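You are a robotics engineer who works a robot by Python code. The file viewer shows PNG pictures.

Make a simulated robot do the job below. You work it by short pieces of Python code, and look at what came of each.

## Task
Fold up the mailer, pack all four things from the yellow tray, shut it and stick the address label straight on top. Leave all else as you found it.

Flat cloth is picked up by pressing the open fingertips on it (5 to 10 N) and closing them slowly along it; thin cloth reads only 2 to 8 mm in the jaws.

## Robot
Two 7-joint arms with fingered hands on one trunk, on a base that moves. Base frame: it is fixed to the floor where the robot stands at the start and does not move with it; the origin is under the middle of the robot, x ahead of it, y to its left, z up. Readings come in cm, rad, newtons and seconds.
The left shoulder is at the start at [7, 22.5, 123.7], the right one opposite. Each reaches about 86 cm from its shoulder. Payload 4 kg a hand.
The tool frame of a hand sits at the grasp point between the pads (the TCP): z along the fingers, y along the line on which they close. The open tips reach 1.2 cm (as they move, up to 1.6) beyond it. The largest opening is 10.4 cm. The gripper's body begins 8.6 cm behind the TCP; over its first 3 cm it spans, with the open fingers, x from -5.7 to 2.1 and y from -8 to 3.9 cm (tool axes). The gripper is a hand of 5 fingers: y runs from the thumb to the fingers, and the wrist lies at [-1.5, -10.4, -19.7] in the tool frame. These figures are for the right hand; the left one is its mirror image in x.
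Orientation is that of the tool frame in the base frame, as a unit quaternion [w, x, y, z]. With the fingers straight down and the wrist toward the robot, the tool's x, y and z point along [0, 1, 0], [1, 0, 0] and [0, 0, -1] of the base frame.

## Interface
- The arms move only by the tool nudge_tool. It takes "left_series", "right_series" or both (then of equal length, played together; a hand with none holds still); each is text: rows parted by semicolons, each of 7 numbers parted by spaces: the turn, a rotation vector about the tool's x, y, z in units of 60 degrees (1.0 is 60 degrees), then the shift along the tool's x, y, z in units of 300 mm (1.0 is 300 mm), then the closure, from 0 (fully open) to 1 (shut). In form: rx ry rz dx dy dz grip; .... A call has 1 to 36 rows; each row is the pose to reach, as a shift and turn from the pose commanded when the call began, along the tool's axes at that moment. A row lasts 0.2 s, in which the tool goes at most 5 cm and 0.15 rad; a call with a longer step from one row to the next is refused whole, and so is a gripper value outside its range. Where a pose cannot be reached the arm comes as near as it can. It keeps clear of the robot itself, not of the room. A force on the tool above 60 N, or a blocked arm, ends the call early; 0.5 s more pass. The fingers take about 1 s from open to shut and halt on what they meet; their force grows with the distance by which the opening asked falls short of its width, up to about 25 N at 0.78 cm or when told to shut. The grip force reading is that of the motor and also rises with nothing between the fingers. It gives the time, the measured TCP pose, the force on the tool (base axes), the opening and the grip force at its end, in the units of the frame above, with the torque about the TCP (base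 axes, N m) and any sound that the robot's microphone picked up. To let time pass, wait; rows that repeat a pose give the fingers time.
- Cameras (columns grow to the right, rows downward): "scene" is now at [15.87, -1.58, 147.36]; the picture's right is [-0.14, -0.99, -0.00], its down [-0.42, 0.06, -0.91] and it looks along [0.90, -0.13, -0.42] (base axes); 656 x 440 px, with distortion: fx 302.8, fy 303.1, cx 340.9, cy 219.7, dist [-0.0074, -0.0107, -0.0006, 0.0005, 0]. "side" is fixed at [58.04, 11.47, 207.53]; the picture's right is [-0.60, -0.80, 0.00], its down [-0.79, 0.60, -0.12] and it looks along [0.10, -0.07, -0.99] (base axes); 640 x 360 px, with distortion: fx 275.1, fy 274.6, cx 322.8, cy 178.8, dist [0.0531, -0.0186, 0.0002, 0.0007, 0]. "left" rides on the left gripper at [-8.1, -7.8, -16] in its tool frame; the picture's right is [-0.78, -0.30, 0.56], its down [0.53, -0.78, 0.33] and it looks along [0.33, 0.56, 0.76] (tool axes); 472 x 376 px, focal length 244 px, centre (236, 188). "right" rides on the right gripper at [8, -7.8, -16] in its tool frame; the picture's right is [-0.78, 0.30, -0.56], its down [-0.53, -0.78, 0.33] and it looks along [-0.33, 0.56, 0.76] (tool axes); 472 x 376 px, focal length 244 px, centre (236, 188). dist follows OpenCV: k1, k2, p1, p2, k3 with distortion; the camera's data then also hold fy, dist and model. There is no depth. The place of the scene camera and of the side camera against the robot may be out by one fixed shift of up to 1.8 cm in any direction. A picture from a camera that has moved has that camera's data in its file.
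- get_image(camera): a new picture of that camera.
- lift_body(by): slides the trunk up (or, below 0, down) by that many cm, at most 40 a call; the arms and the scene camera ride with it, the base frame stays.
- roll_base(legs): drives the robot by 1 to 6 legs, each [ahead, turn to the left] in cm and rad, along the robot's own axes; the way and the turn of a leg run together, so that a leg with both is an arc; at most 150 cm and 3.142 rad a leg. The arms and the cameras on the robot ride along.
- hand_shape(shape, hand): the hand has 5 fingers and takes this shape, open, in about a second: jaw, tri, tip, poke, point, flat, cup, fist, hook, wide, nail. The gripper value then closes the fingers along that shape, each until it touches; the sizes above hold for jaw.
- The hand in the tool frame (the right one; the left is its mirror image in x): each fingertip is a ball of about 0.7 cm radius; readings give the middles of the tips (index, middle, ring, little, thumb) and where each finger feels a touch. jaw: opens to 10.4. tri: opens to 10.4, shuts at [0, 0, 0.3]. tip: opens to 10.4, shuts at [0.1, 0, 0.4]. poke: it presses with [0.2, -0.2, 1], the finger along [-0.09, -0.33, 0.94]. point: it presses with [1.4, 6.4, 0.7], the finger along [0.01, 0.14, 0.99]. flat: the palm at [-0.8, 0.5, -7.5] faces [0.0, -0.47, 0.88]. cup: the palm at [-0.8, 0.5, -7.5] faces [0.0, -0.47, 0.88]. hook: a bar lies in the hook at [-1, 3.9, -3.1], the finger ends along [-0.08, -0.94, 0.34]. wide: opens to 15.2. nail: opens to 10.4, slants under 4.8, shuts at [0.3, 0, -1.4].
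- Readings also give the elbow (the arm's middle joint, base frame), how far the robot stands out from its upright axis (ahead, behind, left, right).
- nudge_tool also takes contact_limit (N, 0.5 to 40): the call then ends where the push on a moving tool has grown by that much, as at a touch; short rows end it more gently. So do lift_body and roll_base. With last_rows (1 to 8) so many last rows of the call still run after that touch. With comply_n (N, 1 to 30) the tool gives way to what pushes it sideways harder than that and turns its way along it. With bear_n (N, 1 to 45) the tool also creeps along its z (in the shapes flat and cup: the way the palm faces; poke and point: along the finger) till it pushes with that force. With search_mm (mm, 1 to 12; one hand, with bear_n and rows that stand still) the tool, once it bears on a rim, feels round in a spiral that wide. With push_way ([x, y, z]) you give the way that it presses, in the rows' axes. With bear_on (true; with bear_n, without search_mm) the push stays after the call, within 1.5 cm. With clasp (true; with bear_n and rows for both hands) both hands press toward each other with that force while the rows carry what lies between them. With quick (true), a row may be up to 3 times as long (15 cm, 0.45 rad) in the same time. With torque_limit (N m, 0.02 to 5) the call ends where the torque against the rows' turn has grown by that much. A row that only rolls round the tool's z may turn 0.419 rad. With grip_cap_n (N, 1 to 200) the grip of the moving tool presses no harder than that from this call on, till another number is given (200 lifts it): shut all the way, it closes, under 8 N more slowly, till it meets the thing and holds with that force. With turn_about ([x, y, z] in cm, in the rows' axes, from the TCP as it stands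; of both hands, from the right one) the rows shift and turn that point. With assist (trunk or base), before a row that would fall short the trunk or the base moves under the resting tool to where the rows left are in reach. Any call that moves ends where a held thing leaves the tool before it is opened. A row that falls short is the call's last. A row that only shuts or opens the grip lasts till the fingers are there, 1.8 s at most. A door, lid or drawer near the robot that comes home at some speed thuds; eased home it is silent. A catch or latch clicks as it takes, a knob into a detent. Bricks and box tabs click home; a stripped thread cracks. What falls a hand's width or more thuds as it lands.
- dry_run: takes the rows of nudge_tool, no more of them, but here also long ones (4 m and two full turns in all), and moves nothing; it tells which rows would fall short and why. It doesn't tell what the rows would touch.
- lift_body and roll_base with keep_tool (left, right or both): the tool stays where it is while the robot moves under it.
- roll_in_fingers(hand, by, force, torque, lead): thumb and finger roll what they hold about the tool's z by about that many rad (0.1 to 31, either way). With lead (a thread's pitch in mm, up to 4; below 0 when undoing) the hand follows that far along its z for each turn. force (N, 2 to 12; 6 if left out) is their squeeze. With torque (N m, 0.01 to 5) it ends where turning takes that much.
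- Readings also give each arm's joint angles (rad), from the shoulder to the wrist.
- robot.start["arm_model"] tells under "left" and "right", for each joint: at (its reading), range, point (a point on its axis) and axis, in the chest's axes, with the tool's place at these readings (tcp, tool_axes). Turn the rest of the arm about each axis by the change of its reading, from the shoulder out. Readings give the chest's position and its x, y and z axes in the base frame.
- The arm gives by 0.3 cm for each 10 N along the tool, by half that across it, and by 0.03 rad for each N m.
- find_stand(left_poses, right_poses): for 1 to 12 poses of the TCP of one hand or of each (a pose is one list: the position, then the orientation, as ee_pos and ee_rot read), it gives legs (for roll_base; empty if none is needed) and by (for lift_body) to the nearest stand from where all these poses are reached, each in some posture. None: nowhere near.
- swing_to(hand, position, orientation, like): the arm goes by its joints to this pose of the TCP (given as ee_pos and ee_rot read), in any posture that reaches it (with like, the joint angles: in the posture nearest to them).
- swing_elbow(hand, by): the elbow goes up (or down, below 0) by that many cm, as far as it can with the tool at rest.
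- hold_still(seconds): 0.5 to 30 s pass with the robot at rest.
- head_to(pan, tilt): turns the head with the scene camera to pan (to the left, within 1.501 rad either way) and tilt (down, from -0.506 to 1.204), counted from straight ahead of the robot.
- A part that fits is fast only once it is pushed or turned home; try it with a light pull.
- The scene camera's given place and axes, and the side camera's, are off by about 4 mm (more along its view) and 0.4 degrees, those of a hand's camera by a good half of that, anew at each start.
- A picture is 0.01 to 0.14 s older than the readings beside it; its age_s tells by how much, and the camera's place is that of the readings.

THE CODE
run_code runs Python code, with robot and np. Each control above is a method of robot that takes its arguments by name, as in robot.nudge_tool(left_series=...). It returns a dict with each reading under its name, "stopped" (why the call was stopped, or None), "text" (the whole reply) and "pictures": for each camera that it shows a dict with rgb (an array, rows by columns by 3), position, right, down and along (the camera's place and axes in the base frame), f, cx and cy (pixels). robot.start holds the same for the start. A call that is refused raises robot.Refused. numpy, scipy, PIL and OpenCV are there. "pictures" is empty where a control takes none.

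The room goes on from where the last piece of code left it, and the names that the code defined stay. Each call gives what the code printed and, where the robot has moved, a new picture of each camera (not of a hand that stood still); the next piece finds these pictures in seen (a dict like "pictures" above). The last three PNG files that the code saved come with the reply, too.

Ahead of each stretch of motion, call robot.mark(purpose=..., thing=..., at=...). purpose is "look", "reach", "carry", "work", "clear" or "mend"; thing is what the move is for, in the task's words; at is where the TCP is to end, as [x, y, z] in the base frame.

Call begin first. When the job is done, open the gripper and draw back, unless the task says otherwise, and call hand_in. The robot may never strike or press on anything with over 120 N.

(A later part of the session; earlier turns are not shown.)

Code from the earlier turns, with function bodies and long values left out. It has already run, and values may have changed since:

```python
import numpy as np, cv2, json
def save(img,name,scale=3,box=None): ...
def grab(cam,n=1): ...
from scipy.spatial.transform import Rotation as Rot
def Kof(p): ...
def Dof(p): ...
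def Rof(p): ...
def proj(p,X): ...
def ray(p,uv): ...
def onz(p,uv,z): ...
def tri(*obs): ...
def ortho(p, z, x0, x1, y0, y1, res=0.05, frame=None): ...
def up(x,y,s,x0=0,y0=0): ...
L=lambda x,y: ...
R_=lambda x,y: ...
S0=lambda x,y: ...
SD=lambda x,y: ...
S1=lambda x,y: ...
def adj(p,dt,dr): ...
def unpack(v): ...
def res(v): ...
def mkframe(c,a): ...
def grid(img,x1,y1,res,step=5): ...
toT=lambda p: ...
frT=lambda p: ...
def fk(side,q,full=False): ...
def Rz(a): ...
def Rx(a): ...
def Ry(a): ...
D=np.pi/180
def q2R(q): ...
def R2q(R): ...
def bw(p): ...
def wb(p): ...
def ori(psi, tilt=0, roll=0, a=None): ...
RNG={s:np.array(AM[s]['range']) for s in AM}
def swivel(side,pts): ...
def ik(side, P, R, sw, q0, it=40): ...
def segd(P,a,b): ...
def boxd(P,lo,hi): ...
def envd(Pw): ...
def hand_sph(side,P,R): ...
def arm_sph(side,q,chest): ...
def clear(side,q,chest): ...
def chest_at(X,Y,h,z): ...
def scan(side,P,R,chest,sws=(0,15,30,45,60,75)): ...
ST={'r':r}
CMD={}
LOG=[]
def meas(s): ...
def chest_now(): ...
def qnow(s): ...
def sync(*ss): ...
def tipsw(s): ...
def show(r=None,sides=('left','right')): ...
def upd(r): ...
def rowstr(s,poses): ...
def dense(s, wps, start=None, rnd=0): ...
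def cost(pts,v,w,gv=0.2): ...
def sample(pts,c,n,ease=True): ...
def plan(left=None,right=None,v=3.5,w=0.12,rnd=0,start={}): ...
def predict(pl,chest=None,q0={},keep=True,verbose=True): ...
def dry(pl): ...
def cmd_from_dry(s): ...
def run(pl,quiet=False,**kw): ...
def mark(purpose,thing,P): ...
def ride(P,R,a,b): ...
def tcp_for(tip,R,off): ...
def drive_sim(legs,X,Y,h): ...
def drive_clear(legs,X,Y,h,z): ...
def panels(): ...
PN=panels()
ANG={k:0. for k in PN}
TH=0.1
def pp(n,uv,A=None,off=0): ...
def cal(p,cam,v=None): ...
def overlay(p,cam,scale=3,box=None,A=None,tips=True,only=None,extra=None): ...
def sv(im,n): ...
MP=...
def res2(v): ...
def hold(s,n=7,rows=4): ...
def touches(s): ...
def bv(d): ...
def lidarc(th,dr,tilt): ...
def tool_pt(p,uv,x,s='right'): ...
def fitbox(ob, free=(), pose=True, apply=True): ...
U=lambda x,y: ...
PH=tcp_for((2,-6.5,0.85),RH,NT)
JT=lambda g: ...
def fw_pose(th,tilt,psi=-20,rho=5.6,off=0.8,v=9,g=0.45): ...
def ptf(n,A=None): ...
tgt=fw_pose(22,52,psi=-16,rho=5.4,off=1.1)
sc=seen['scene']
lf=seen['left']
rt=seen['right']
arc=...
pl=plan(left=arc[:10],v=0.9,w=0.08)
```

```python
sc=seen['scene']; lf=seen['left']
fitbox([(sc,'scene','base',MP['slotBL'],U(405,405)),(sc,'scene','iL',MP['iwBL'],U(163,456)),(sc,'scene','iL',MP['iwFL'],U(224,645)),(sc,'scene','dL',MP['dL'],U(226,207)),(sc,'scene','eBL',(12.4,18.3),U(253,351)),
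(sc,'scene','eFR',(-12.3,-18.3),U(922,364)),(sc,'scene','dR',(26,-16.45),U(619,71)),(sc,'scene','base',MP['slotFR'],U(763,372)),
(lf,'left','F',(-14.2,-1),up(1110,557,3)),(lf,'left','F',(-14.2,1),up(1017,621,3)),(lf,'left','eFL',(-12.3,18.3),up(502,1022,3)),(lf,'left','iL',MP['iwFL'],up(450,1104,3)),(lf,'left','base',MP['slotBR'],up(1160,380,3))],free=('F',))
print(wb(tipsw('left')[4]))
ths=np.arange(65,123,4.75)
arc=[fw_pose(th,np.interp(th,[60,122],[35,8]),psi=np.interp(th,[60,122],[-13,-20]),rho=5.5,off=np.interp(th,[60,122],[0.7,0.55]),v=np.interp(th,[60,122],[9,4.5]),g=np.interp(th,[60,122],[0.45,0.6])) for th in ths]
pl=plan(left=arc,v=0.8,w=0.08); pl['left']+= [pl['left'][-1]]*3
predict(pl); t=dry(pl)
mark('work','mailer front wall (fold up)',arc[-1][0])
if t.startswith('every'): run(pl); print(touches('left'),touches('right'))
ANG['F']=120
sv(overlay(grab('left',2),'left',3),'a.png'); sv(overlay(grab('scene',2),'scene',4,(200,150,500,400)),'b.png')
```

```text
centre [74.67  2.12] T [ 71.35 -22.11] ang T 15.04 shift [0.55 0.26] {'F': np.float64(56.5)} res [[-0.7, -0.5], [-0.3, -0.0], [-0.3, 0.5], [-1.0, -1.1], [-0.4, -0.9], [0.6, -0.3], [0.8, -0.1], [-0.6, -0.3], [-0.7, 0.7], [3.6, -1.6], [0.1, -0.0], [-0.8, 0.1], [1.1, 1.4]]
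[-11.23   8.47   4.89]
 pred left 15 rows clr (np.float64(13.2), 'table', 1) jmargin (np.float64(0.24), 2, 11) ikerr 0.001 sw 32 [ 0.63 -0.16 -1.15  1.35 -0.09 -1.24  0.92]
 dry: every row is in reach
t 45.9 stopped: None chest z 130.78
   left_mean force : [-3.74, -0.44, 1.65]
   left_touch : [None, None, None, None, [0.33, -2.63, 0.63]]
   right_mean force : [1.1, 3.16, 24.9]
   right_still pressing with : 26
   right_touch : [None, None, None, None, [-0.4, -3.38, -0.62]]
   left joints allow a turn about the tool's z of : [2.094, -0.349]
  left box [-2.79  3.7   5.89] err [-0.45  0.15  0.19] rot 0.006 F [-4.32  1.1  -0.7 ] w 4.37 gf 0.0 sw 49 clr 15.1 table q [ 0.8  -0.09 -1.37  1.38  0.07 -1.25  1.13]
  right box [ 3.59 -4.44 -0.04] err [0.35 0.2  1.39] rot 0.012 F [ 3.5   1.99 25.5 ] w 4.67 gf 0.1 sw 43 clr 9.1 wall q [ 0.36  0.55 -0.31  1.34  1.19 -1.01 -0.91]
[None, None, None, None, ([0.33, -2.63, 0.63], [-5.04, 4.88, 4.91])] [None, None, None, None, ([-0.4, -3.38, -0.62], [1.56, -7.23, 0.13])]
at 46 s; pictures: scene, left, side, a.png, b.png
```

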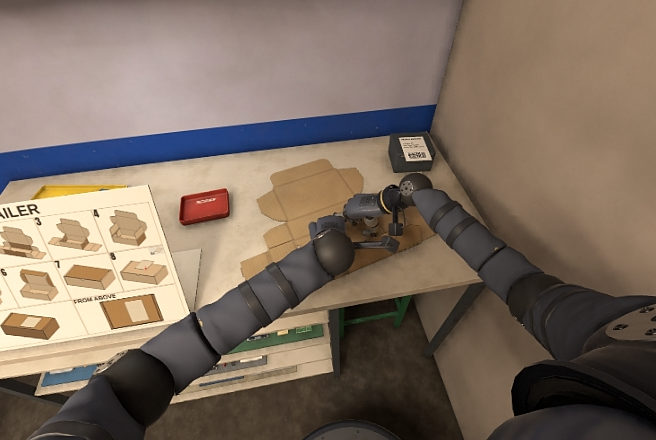

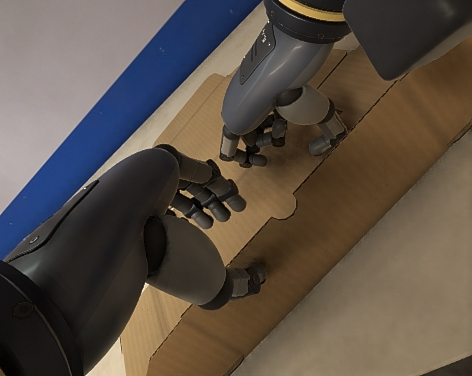

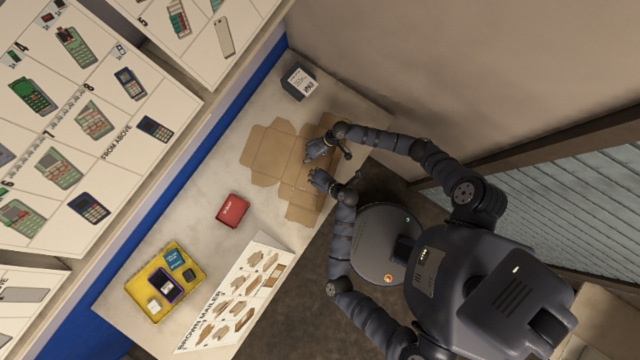

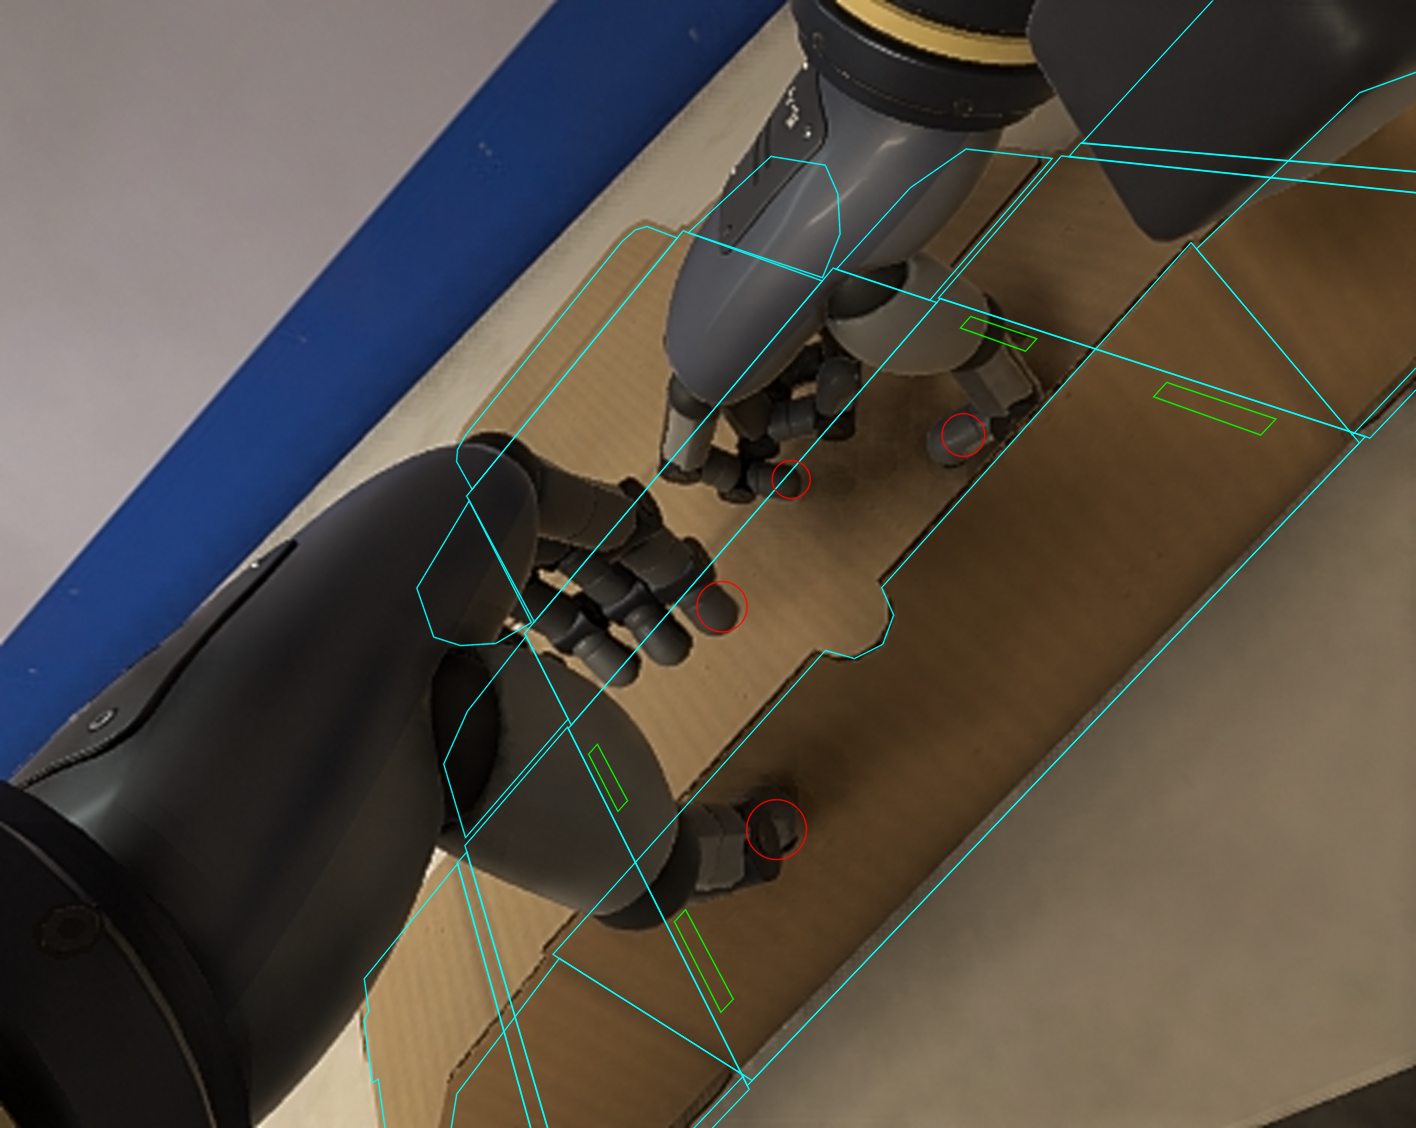

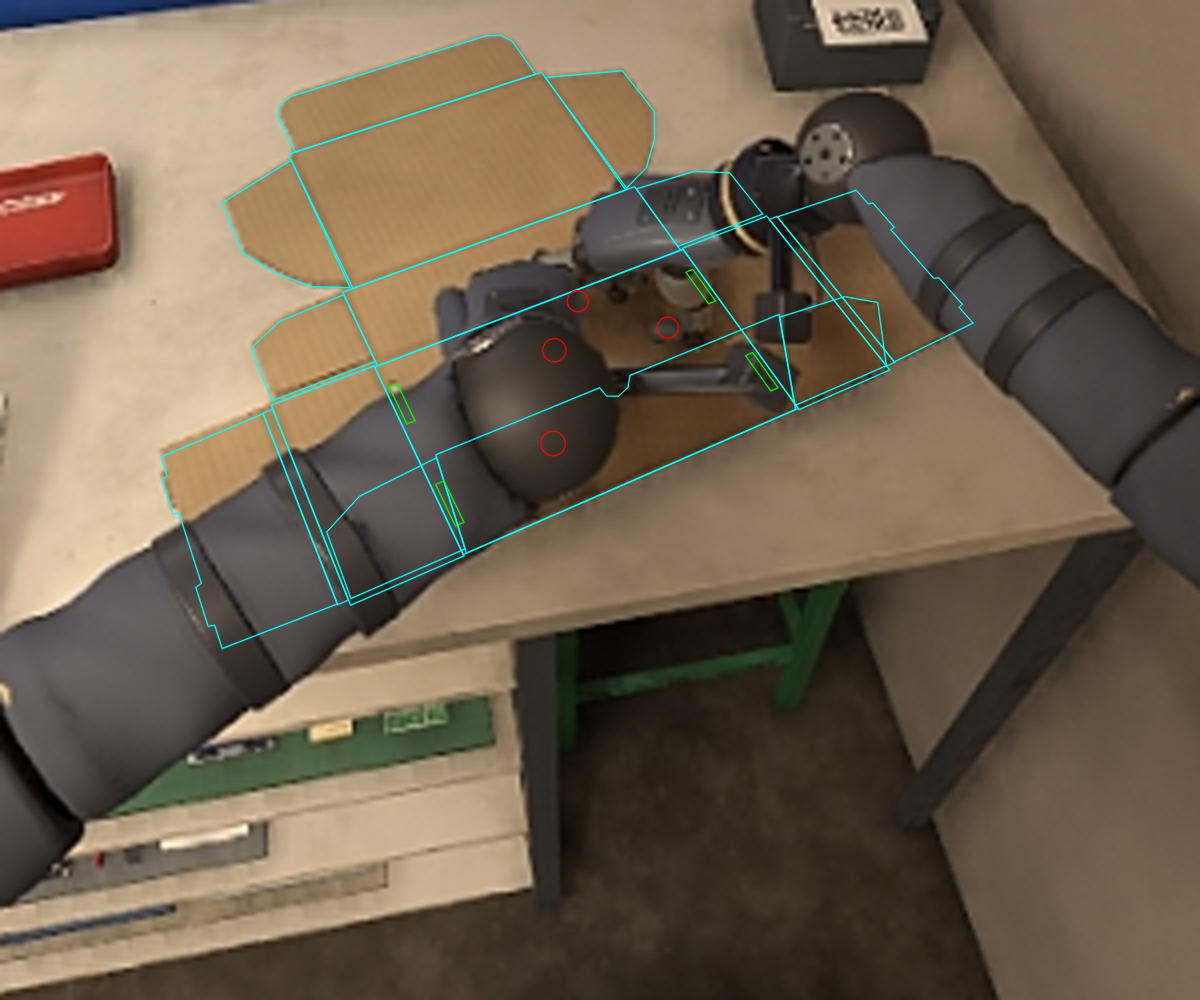

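```python
def ch_of(r):
    A=np.array(r['chest axes'],float).T; u,_,vt=np.linalg.svd(A); return np.array(r['chest position'],float),u@vt
for s in('left','right'):
    for a,b in zip(LOG[:-1],LOG[1:]):
        qa=np.array(a[s+'_joint angles']); qb=np.array(b[s+'_joint angles'])
        if np.abs(qa-qb).max()<0.15: continue
        Pa,Ra=fk(s,qa); Pb,Rb=fk(s,qb); rv=Rot.from_matrix(Ra.T@Rb).as_rotvec(); q=qa.copy()
        for t in np.linspace(0.05,1,20): q,e=ik(s,Pa+(Pb-Pa)*t,Ra@Rot.from_rotvec(rv*t).as_matrix(),None,q)
        sw=lambda q:swivel(s,fk(s,q,True)[2])/D
        print(s,a['clock'],'sw from %.0f to %.0f minnorm %.0f'%(sw(qa),sw(qb),sw(q)),qb,'elbow',fk(s,qb,True)[2][3])
rt=grab('right',1)
for n,(x,y),xx in [('mid DIP',(495,680),-0.3),('mid PIP',(550,450),-0.3)]: print(n,tool_pt(rt,up(x,y,7,190,130),xx))
print(ST['r']['text'])
```

```text
left 5.7 sw from 24 to 33 minnorm 25 [ 0.42  0.36 -0.71  2.31  0.31 -1.75  0.56] elbow [ 21.16  33.01 -27.95]
left 15.1 sw from 33 to 20 minnorm 19 [ 0.34 -0.03 -1.2   1.74 -0.12 -1.4   0.74] elbow [ 18.49  19.66 -30.85]
left 29.5 sw from 19 to 20 minnorm 16 [ 0.23 -0.04 -1.54  1.27 -1.44 -1.32  1.84] elbow [ 14.37  19.3  -32.06]
left 33.7 sw from 20 to 26 minnorm 15 [ 0.36 -0.04 -1.44  1.62 -0.88 -1.42  1.38] elbow [ 18.82  19.15 -30.68]
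left 36.5 sw from 26 to 32 minnorm 31 [ 0.36  0.02 -1.63  1.44 -1.22 -1.39  1.74] elbow [ 18.66  21.15 -30.89]
left 39.8 sw from 32 to 32 minnorm 32 [ 0.44  0.03 -1.43  1.65 -0.77 -1.35  1.38] elbow [ 21.19  21.46 -29.82]
left 42.4 sw from 32 to 49 minnorm 36 [ 0.8  -0.09 -1.37  1.38  0.07 -1.25  1.13] elbow [ 30.67  17.63 -22.53]
right 4.1 sw from 48 to 33 minnorm 42 [ 0.36  0.44 -0.44  2.17  0.28 -1.7   0.57] elbow [ 19.4  -35.84 -27.57]
right 15.1 sw from 33 to 30 minnorm 31 [ 0.87  0.31 -0.38  0.69  0.46 -1.04  0.07] elbow [ 32.47 -31.75 -18.89]
right 23.3 sw from 31 to 31 minnorm 32 [ 0.79  0.36 -0.37  0.92  0.45 -1.15  0.13] elbow [ 30.34 -33.47 -20.64]
right 29.5 sw from 31 to 43 minnorm 43 [ 0.34  0.56 -0.29  1.36  1.2  -1.02 -0.9 ] elbow [ 18.2  -39.58 -25.96]
mid DIP [-0.3   0.2  -2.88]
mid PIP [-0.3   3.14 -2.7 ]
clock: 45.9
left_ee_pos: [70.29, 3.64, 90.89]
left_ee_rot: [0.043, 0.617, 0.784, 0.053]
left_contact_force: [-4.2, -1.5, -0.7]
left_mean force: [-3.74, -0.44, 1.65]
left_wrist_torque: [0.0, 0.02, 0.0]
left_grip_width: 4.37
left_gripper_force: 0.0
left_shape: jaw
left_fingertips: [[-0.58, 2.81, 0.41], [1.06, 2.77, 0.41], [2.64, 2.87, 0.01], [4.29, 3.11, -1.36], [0.06, -3.27, 0.27]]
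left_touch: [-, -, -, -, [0.33, -2.63, 0.63]]
left_joint angles: [0.798, -0.089, -1.37, 1.379, 0.072, -1.253, 1.126]
left_elbow: [34.89, 23.25, 108.15]
right_ee_pos: [80.12, 0.44, 84.96]
right_ee_rot: [0.012, 0.075, 0.995, 0.066]
right_contact_force: [1.8, 3.6, 25.5]
right_mean force: [1.1, 3.16, 24.9]
right_still pressing with: 26
right_wrist_torque: [-0.86, 0.05, 0.02]
right_grip_width: 4.67
right_gripper_force: 0.1
right_shape: nail
right_fingertips: [[0.18, 3.03, -1.37], [-0.89, -0.41, -4.76], [-2.48, -0.72, -5.46], [-3.69, -0.83, -6.02], [0.15, -3.15, -1.54]]
right_touch: [-, -, -, -, [-0.4, -3.38, -0.62]]
right_joint angles: [0.358, 0.553, -0.307, 1.337, 1.187, -1.012, -0.906]
right_elbow: [55.24, -31.61, 104.55]
left joints allow a turn about the tool's z of: [2.094, -0.349]
trunk travel left (down, up): [-80.2, 13.8]
robot x, y, heading: [18.32, -7.86, 0.562]
stands out: [62.2, 27.0, 30.8, 46.4]
chest position: [17.75, -7.9, 130.78]
chest axes: [[0.8473, 0.531, 0.003], [-0.531, 0.8474, -0.002], [-0.0036, 0.0001, 1.0]]
head pan, tilt: [-0.421, 0.878]
at 46 s; pictures: none, as the robot has not moved
```

```python
def predict(pl,chest=None,q0={},keep=False,verbose=True):
    ch=chest or chest_now(); out={}
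    for s,rows in pl.items():
        q=q0.get(s,qnow(s)); sw=swivel(s,fk(s,q,True)[2]) if keep else None; worst=(99,'',0); wm=(9,0,0); we=0
        for i,(P,R,g) in enumerate(rows):
            q,e=ik(s,ch[1].T@(P-ch[0]),ch[1].T@R,sw,q); c,k=clear(s,q,ch); m=np.minimum(q-RNG[s][:,0],RNG[s][:,1]-q)
            if c<worst[0]: worst=(round(float(c),1),k,i)
            if m.min()<wm[0]: wm=(round(float(m.min()),2),int(m.argmin())+1,i)
            we=max(we,e)
        out[s]=q
        if verbose: print(' pred',s,len(rows),'rows clr',worst,'jmargin',wm,'ikerr %.3f'%we,'sw %.0f'%(swivel(s,fk(s,q,True)[2])/D),q)
    return out
Pp=bw((-7.4,4.5,4.6)); Rp=ori(-3,0)
pl=plan(left=[fw_pose(105,8,psi=-15,rho=5.5,off=0.7,v=4.5,g=0.6),(Pp,Rp,0.6)],v=1.2,w=0.08); predict(pl); t=dry(pl)
mark('reach','mailer front wall',Pp)
if t.startswith('every'): run(pl); print(touches('left'))
ANG['F']=95
sv(overlay(grab('left',2),'left',3),'a.png'); sv(overlay(grab('right',2),'right',3),'b.png')
```

```text
pred left 7 rows clr (14.8, 'table', 6) jmargin (0.21, 2, 6) ikerr 0.001 sw 41 [ 0.71 -0.19 -1.33  1.36  0.02 -1.55  1.32]
 dry: every row is in reach
t 48.1 stopped: None chest z 130.8
   right_still pressing with : 26
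   right_touch : [None, None, None, None, [-0.18, -3.45, -0.69]]
   left joints allow a turn about the tool's z of : [2.443, -0.175]
  left box [-7.65  4.74  4.73] err [-0.25  0.24  0.13] rot 0.007 F [ 0.22 -1.11 -1.  ] w 4.22 gf 0.2 sw 54 clr 15.0 table q [ 0.85 -0.15 -1.49  1.39  0.19 -1.54  1.47]
  right box [ 3.63 -4.45 -0.06] err [0.39 0.18 1.37] rot 0.010 F [ 2.56  2.38 26.  ] w 4.61 gf 0.1 sw 43 clr 9.1 wall q [ 0.36  0.55 -0.31  1.34  1.19 -1.01 -0.9 ]
None
at 48 s; pictures: scene, left, side, a.png, b.png
```

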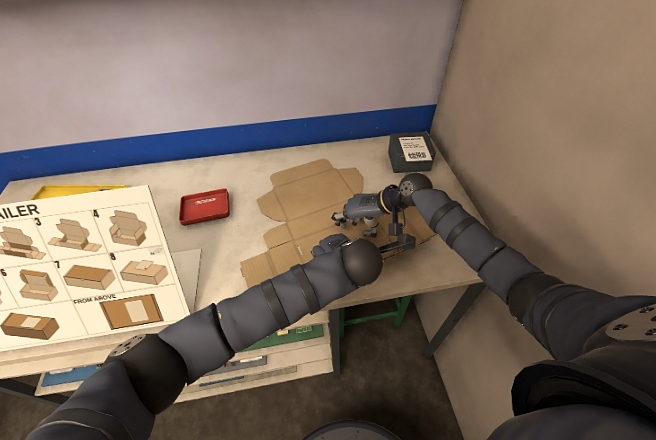

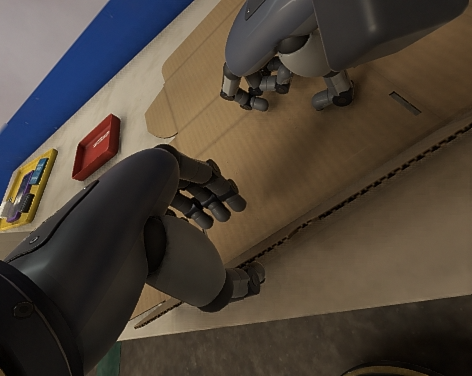

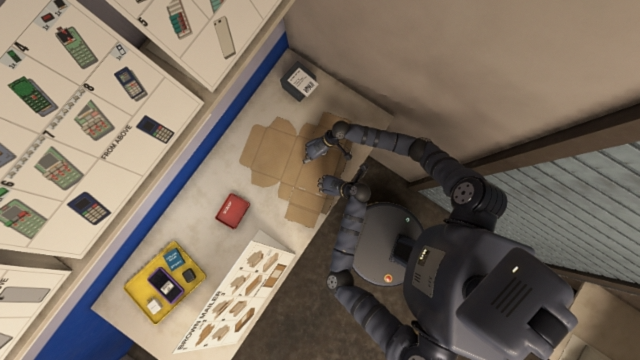

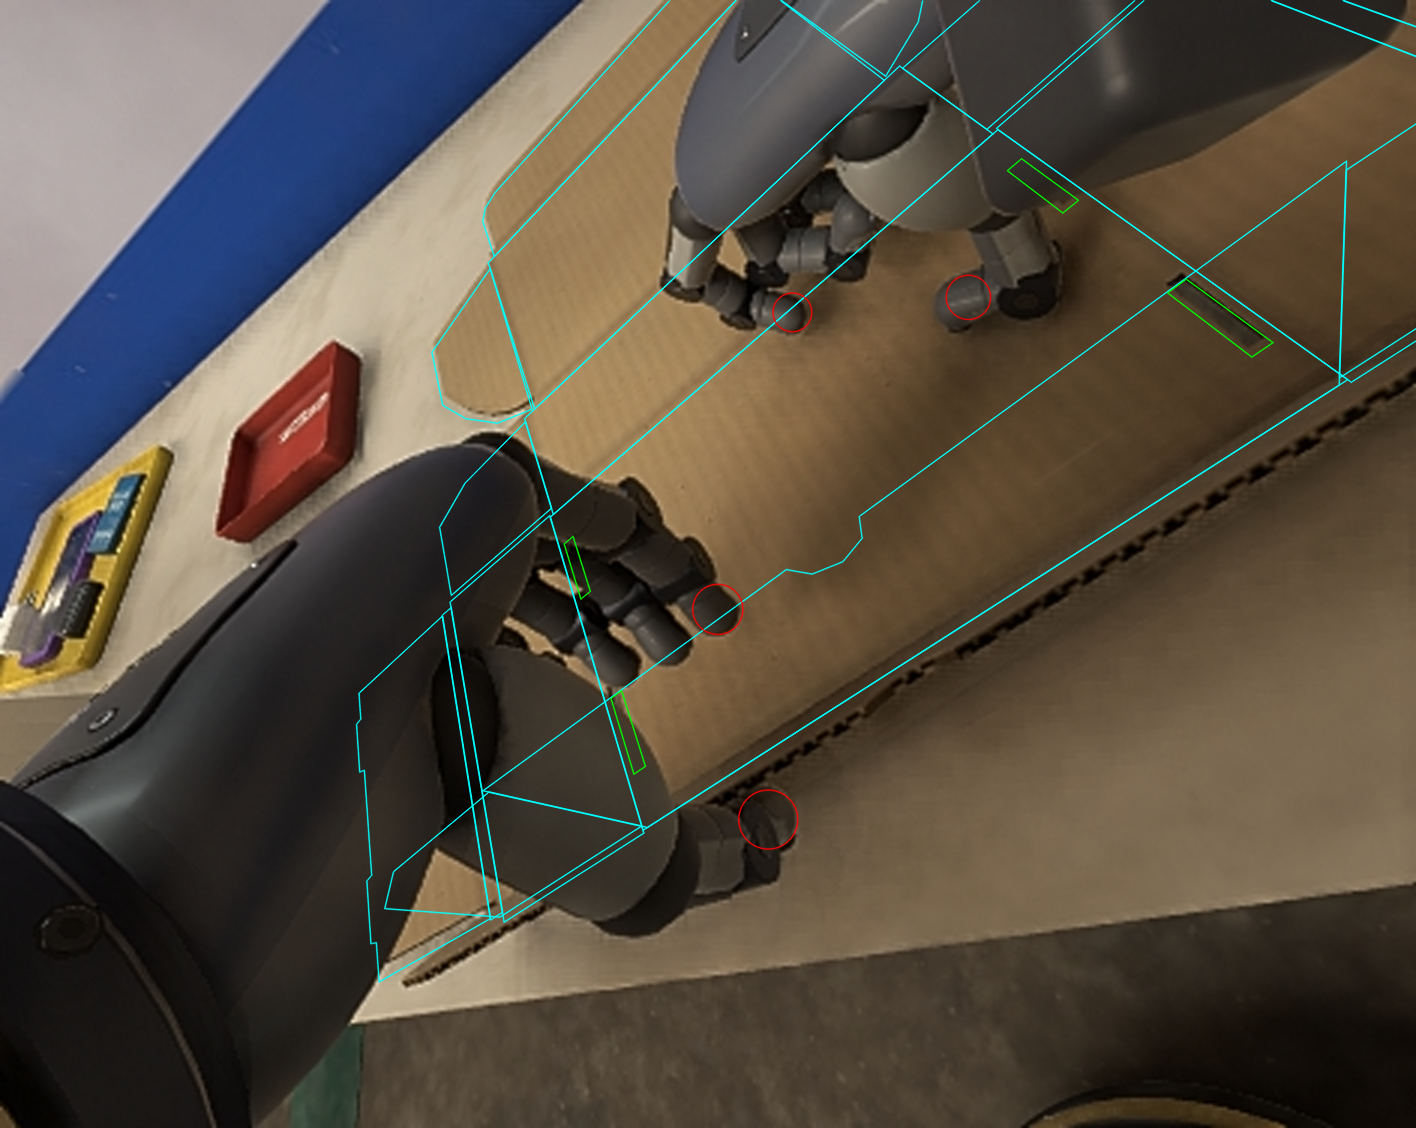

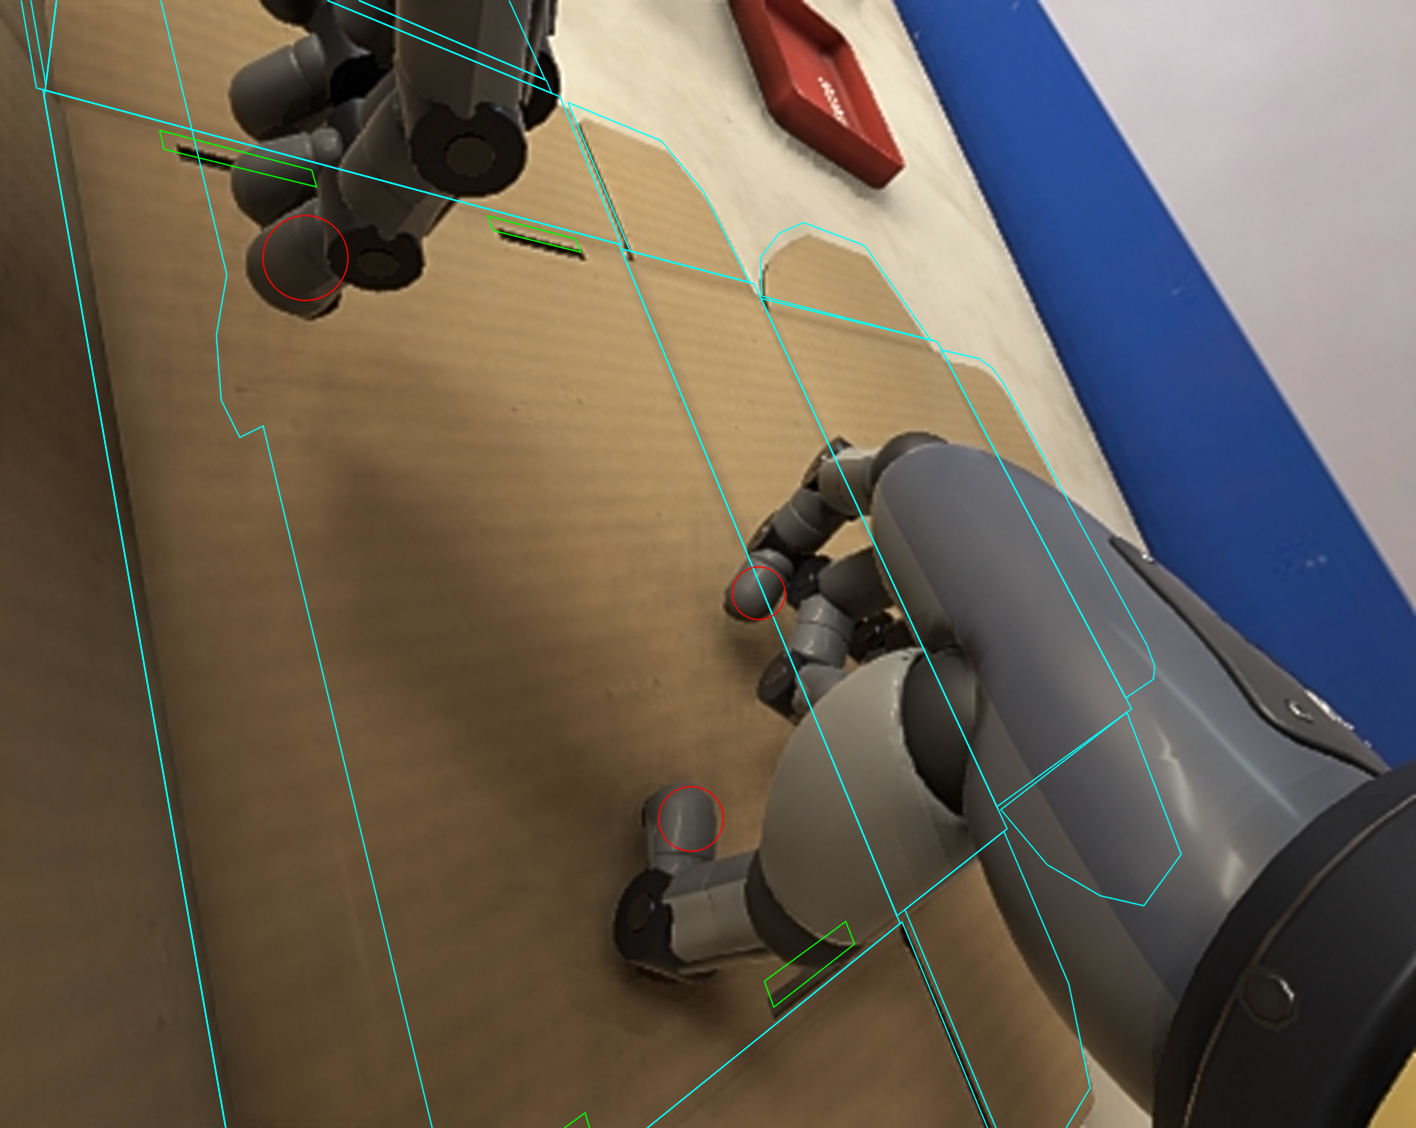

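```python
lf=seen['left']; rt=grab('right',2); sc=seen['scene']
fitbox([(lf,'left','base',MP['slotFR'],up(1215,310,3)),(lf,'left','dL',MP['dL'],up(433,347,3)),(lf,'left','iL',MP['iwFL'],up(385,966,3)),
(lf,'left','F',(-14.2,-1),up(897,690,3)),(lf,'left','eFL',(-12.3,18.3),up(404,982,3)),
(rt,'right','base',MP['slotBL'],up(541,244,3)),(rt,'right','eBL',(12.4,18.3),up(663,146,3)),(rt,'right','dL',MP['dL'],up(865,249,3)),
(sc,'scene','iL',MP['iwBL'],(240.3,263.3)),(sc,'scene','dR',(26,-16.45),(354.6,167.3))],free=('F',))
sv(overlay(lf,'left',4,(100,100,472,376)),'a.png'); save(lf['rgb'],'b.png',8,(190,190,340,320))
print(robot.hold_still.__doc__)
```

```text
centre [74.73  2.19] T [ 71.43 -22.07] ang T 14.40 shift [0.09 0.02] {'F': np.float64(63.3)} res [[-0.4, 2.5], [0.1, -0.4], [-3.0, 1.8], [16.9, -10.3], [-0.1, 0.8], [0.7, -2.7], [1.7, -0.6], [1.5, 0.2], [-0.4, -0.9], [1.4, -0.2]]
None
at 48 s; pictures: a.png, b.png
```

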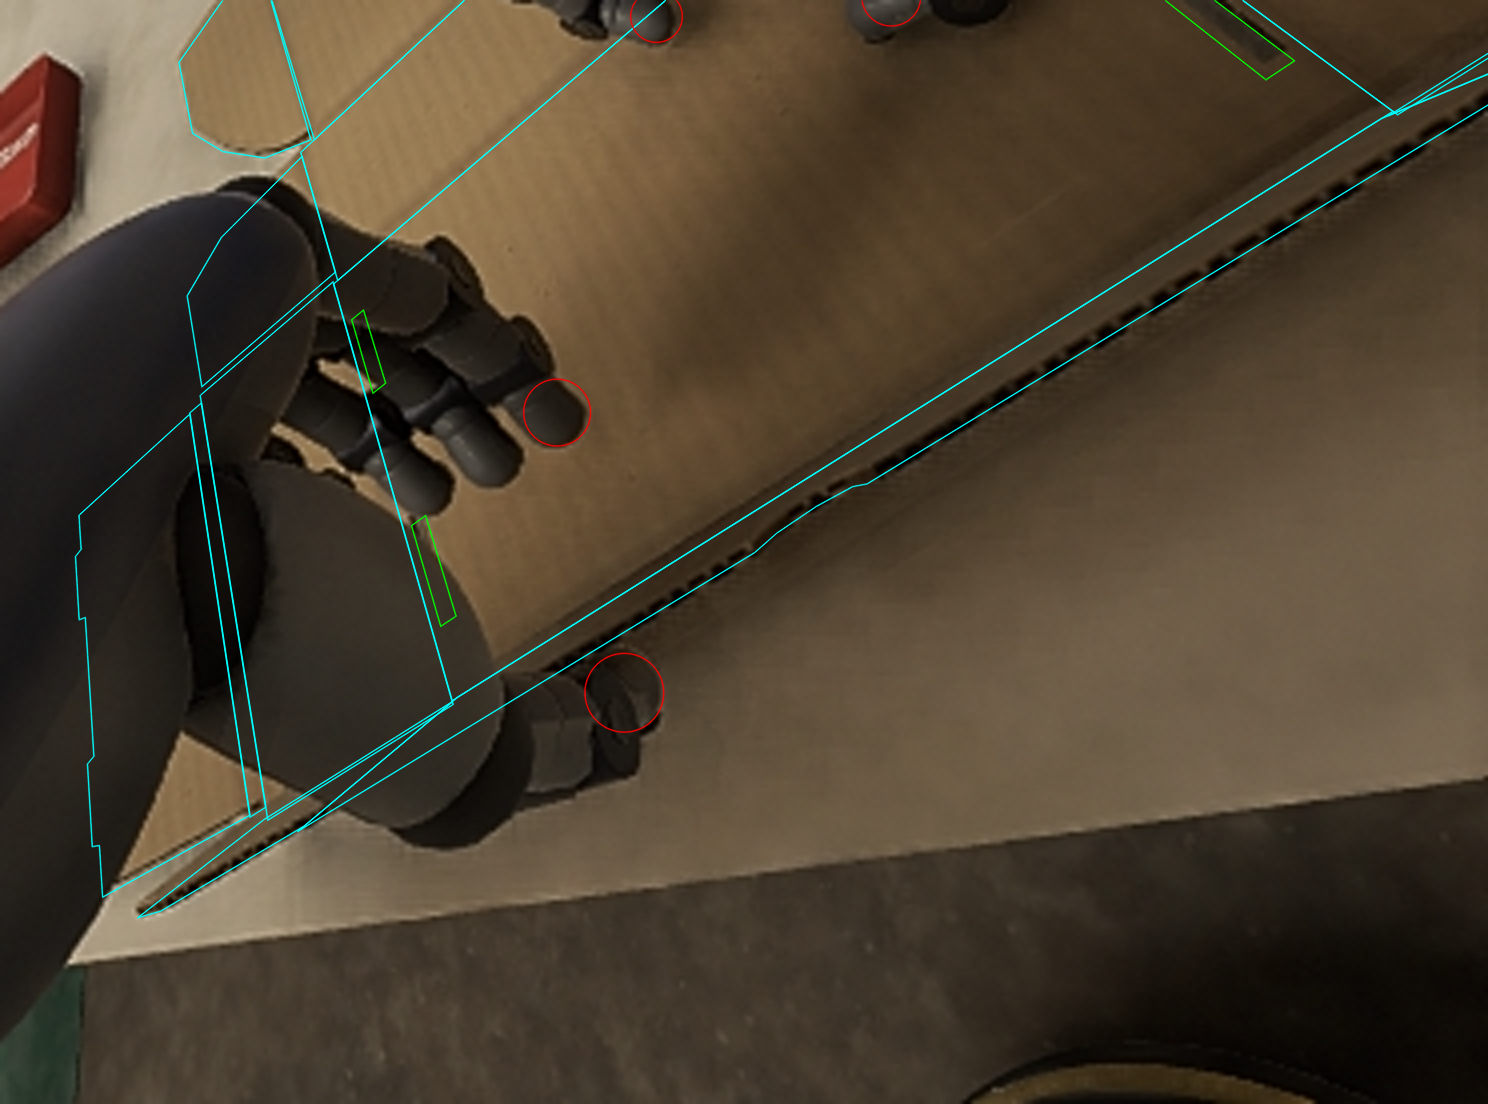

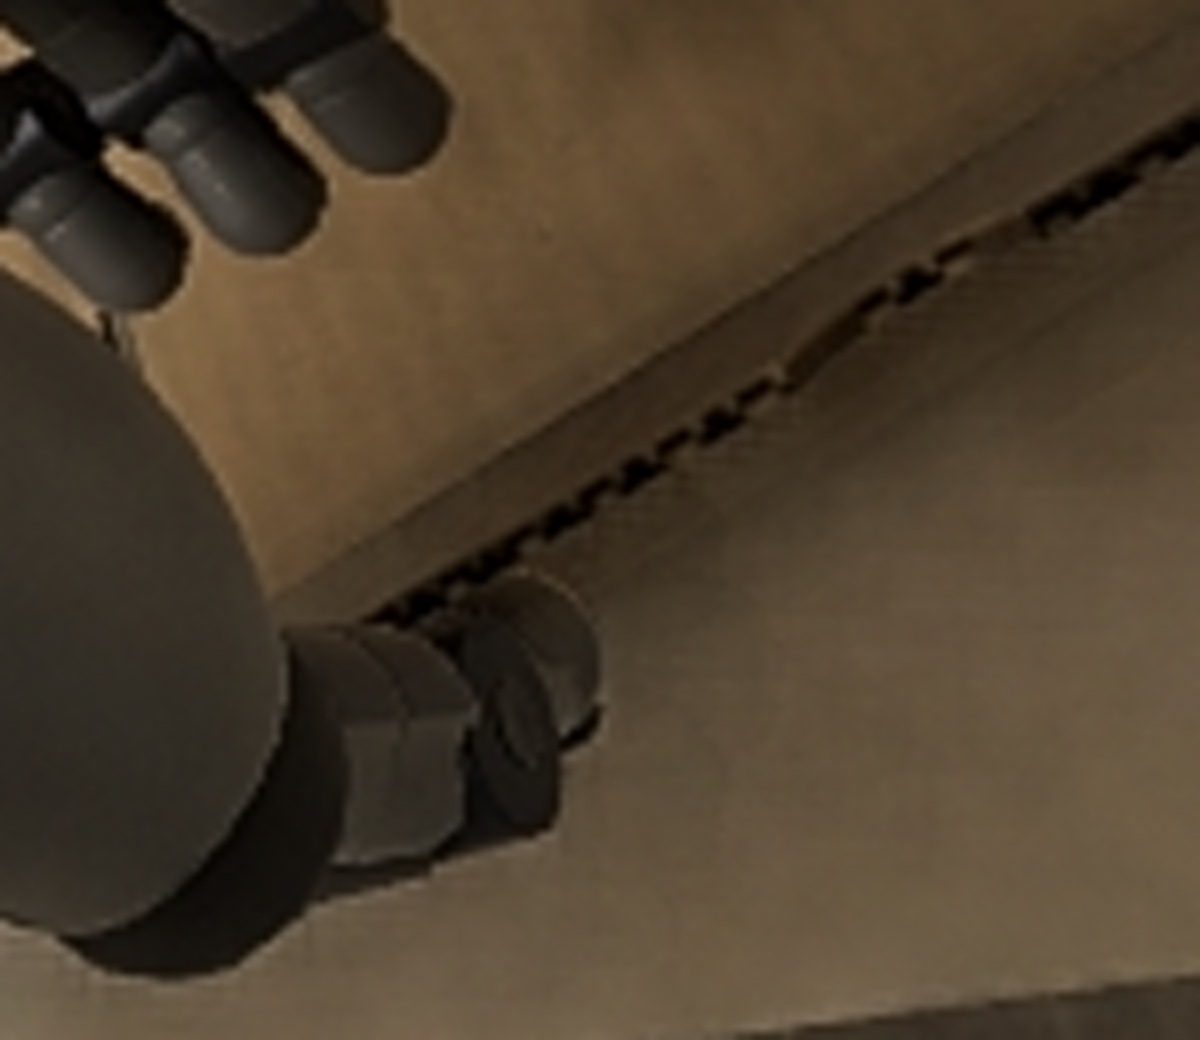

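```python
def fp(th): return fw_pose(th,np.interp(th,[70,148],[4,12]),psi=np.interp(th,[70,125],[-8,-30]),rho=5.5,off=np.interp(th,[70,148],[0.8,0.55]),v=5,g=np.interp(th,[70,140],[0.6,0.74]))
arc=[fp(th) for th in np.arange(76,149,6)]
pl=plan(left=arc,v=0.9,w=0.08); pl['left']+= [pl['left'][-1]]*5
predict(pl); t=dry(pl)
mark('work','mailer front wall (over-fold)',arc[-1][0])
if t.startswith('every'): run(pl); print(touches('left'),touches('right'))
ANG['F']=147
sv(overlay(grab('left',2),'left',3),'a.png'); sv(overlay(grab('right',2),'right',3),'b.png')
```

```text
pred left 16 rows clr (12.7, 'table', 15) jmargin (0.25, 2, 0) ikerr 0.001 sw 66 [ 0.94 -0.   -1.58  1.36  0.17 -0.99  1.19]
 dry: every row is in reach
t 51.9 stopped: None chest z 130.83
   left_mean force : [-7.28, -3.6, 11.61]
   left_touch : [None, None, None, None, [0.52, -2.76, 1.23]]
   right_mean force : [2.43, 5.25, 25.53]
   right_still pressing with : 26
   right_touch : [None, None, None, None, [-0.24, -3.34, -0.67]]
   left joints allow a turn about the tool's z of : [0.698, -0.698]
  left box [-2.02  3.94  5.  ] err [-0.71 -0.05  0.82] rot 0.000 F [-9.54 -0.32 10.8 ] w 2.65 gf 0.1 sw 66 clr 13.6 table q [ 0.94  0.01 -1.57  1.39  0.18 -1.01  1.18]
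  right box [ 3.56 -4.35  0.08] err [0.36 0.27 1.51] rot 0.013 F [ 6.08  3.07 26.6 ] w 4.68 gf 0.1 sw 42 clr 9.2 wall q [ 0.36  0.55 -0.31  1.33  1.19 -1.01 -0.91]
[None, None, None, None, ([0.52, -2.76, 1.23], [-3.88, 5.61, 3.23])] [None, None, None, None, ([-0.24, -3.34, -0.67], [1.46, -7.04, 0.31])]
at 52 s; pictures: scene, left, side, a.png, b.png
```

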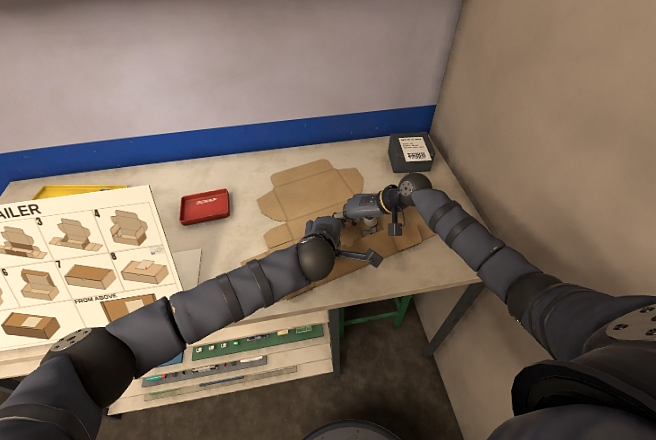

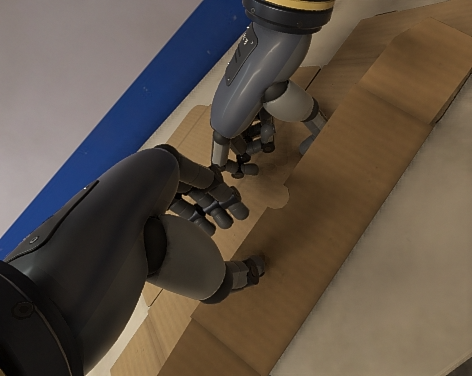

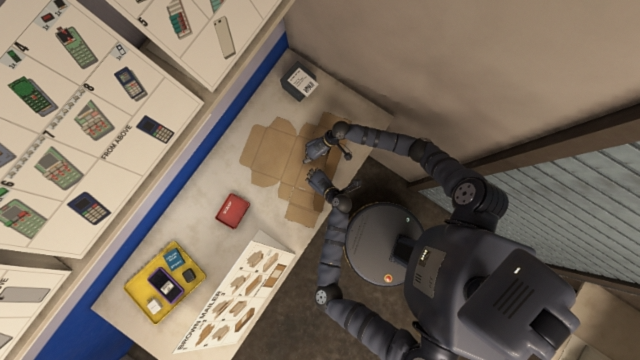

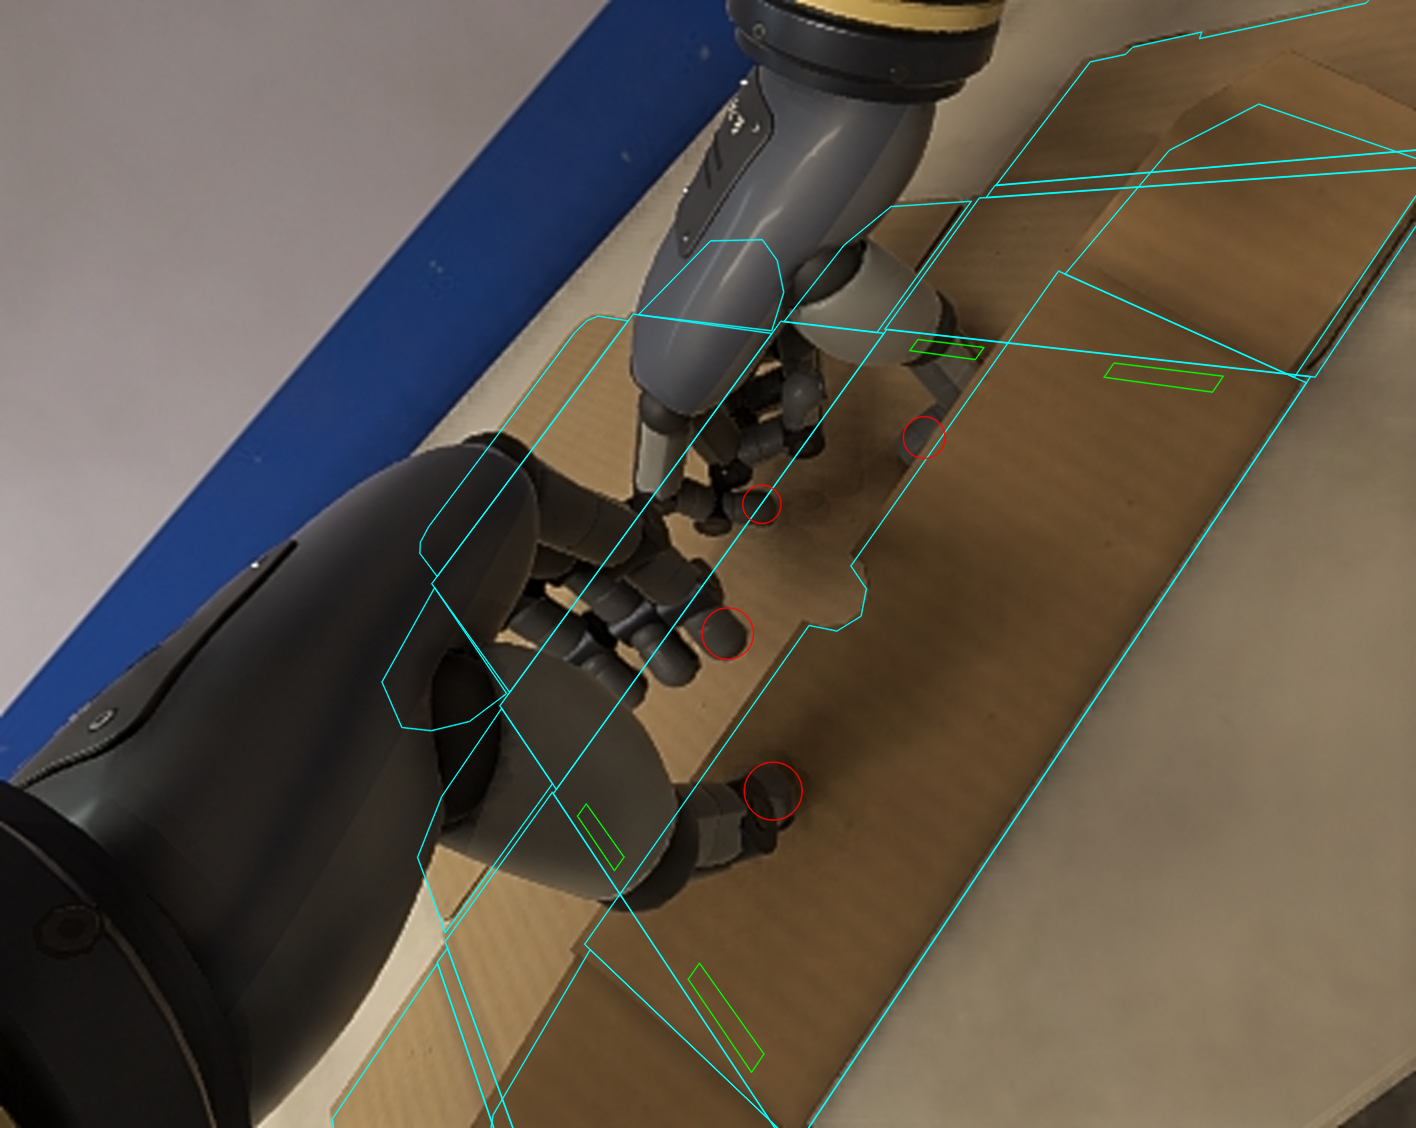

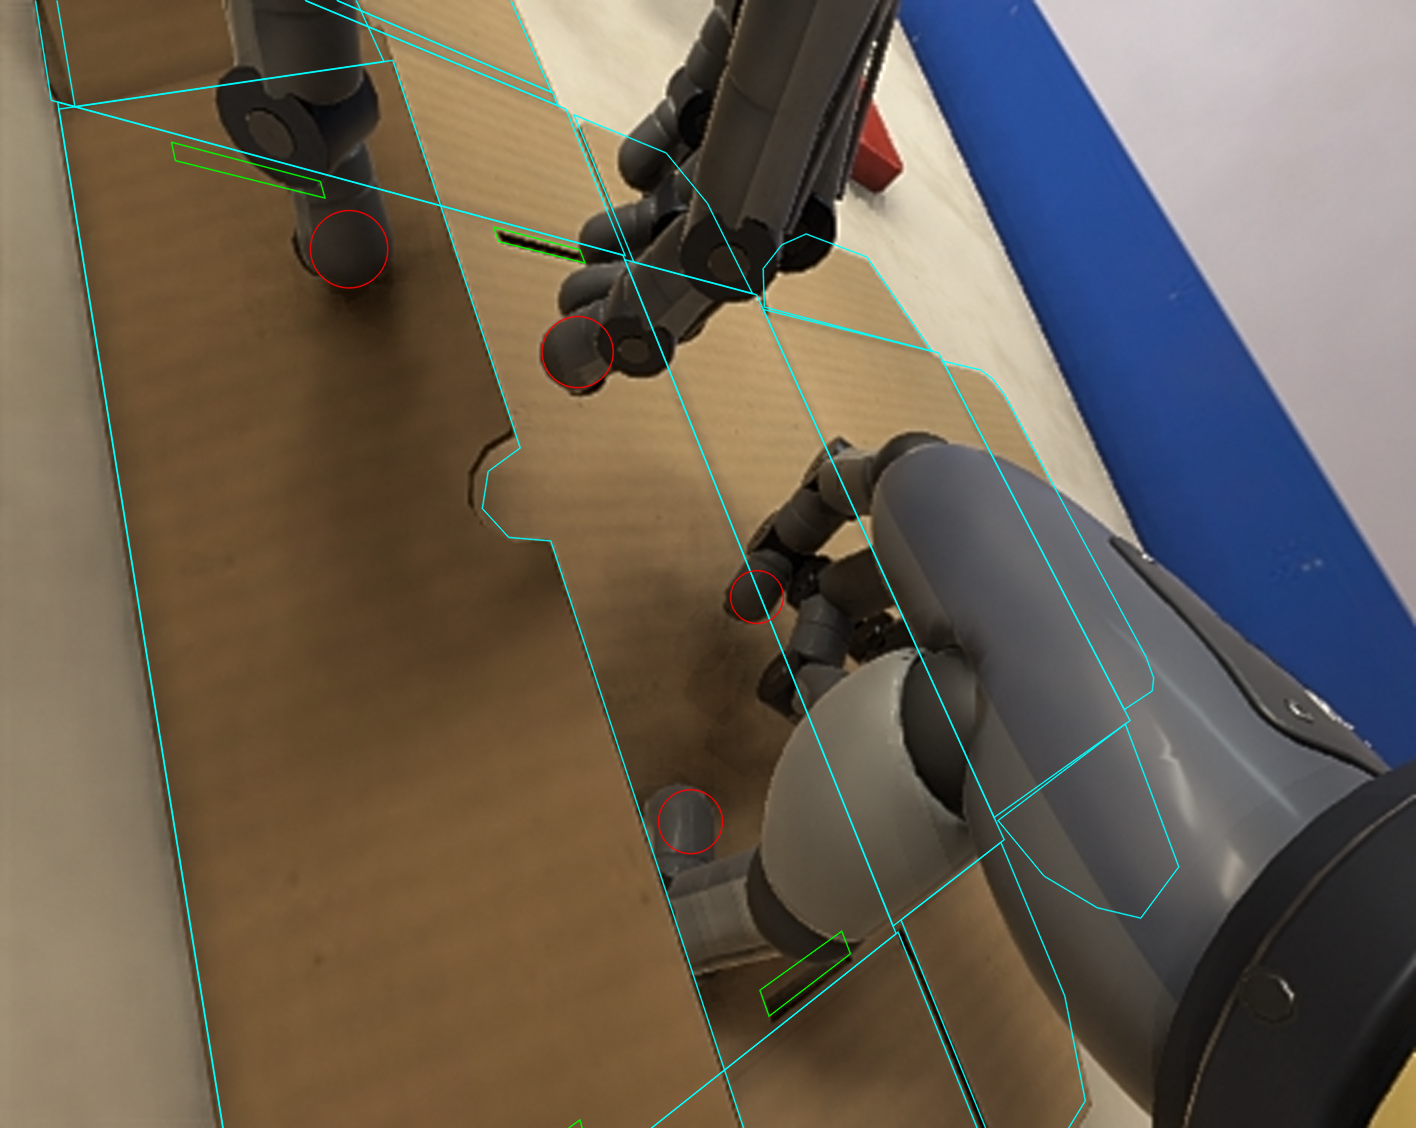

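```python
Pp=bw((-8.2,4.5,4.6)); Rp=ori(-3,4)
pl=plan(left=[fp(130),fp(110),(Pp,Rp,0.5)],v=1.5,w=0.1); predict(pl); t=dry(pl)
mark('reach','mailer front wall',Pp)
if t.startswith('every'): run(pl); print(touches('left'))
ANG['F']=80
sv(overlay(grab('left',2),'left',3),'a.png')
```

```text
pred left 8 rows clr (13.3, 'table', 0) jmargin (0.25, 2, 7) ikerr 0.001 sw 54 [ 0.83 -0.15 -1.52  1.4   0.11 -1.54  1.5 ]
 dry: every row is in reach
t 54.6 stopped: None chest z 130.72
   right_still pressing with : 26
   right_touch : [None, None, None, None, [-0.09, -3.36, -0.75]]
   left joints allow a turn about the tool's z of : [2.618, -0.175]
  left box [-8.17  4.59  4.49] err [ 0.03  0.09 -0.11] rot 0.010 F [0.  0.  0.1] w 5.01 gf 0.1 sw 53 clr 14.3 table q [ 0.81 -0.15 -1.52  1.41  0.09 -1.55  1.49]
  right box [ 3.6  -4.34  0.09] err [0.4  0.28 1.52] rot 0.009 F [ 3.94  4.   26.3 ] w 4.68 gf 0.1 sw 42 clr 8.9 wall q [ 0.36  0.55 -0.31  1.34  1.19 -1.01 -0.9 ]
None
at 55 s; pictures: scene, left, side, a.png
```

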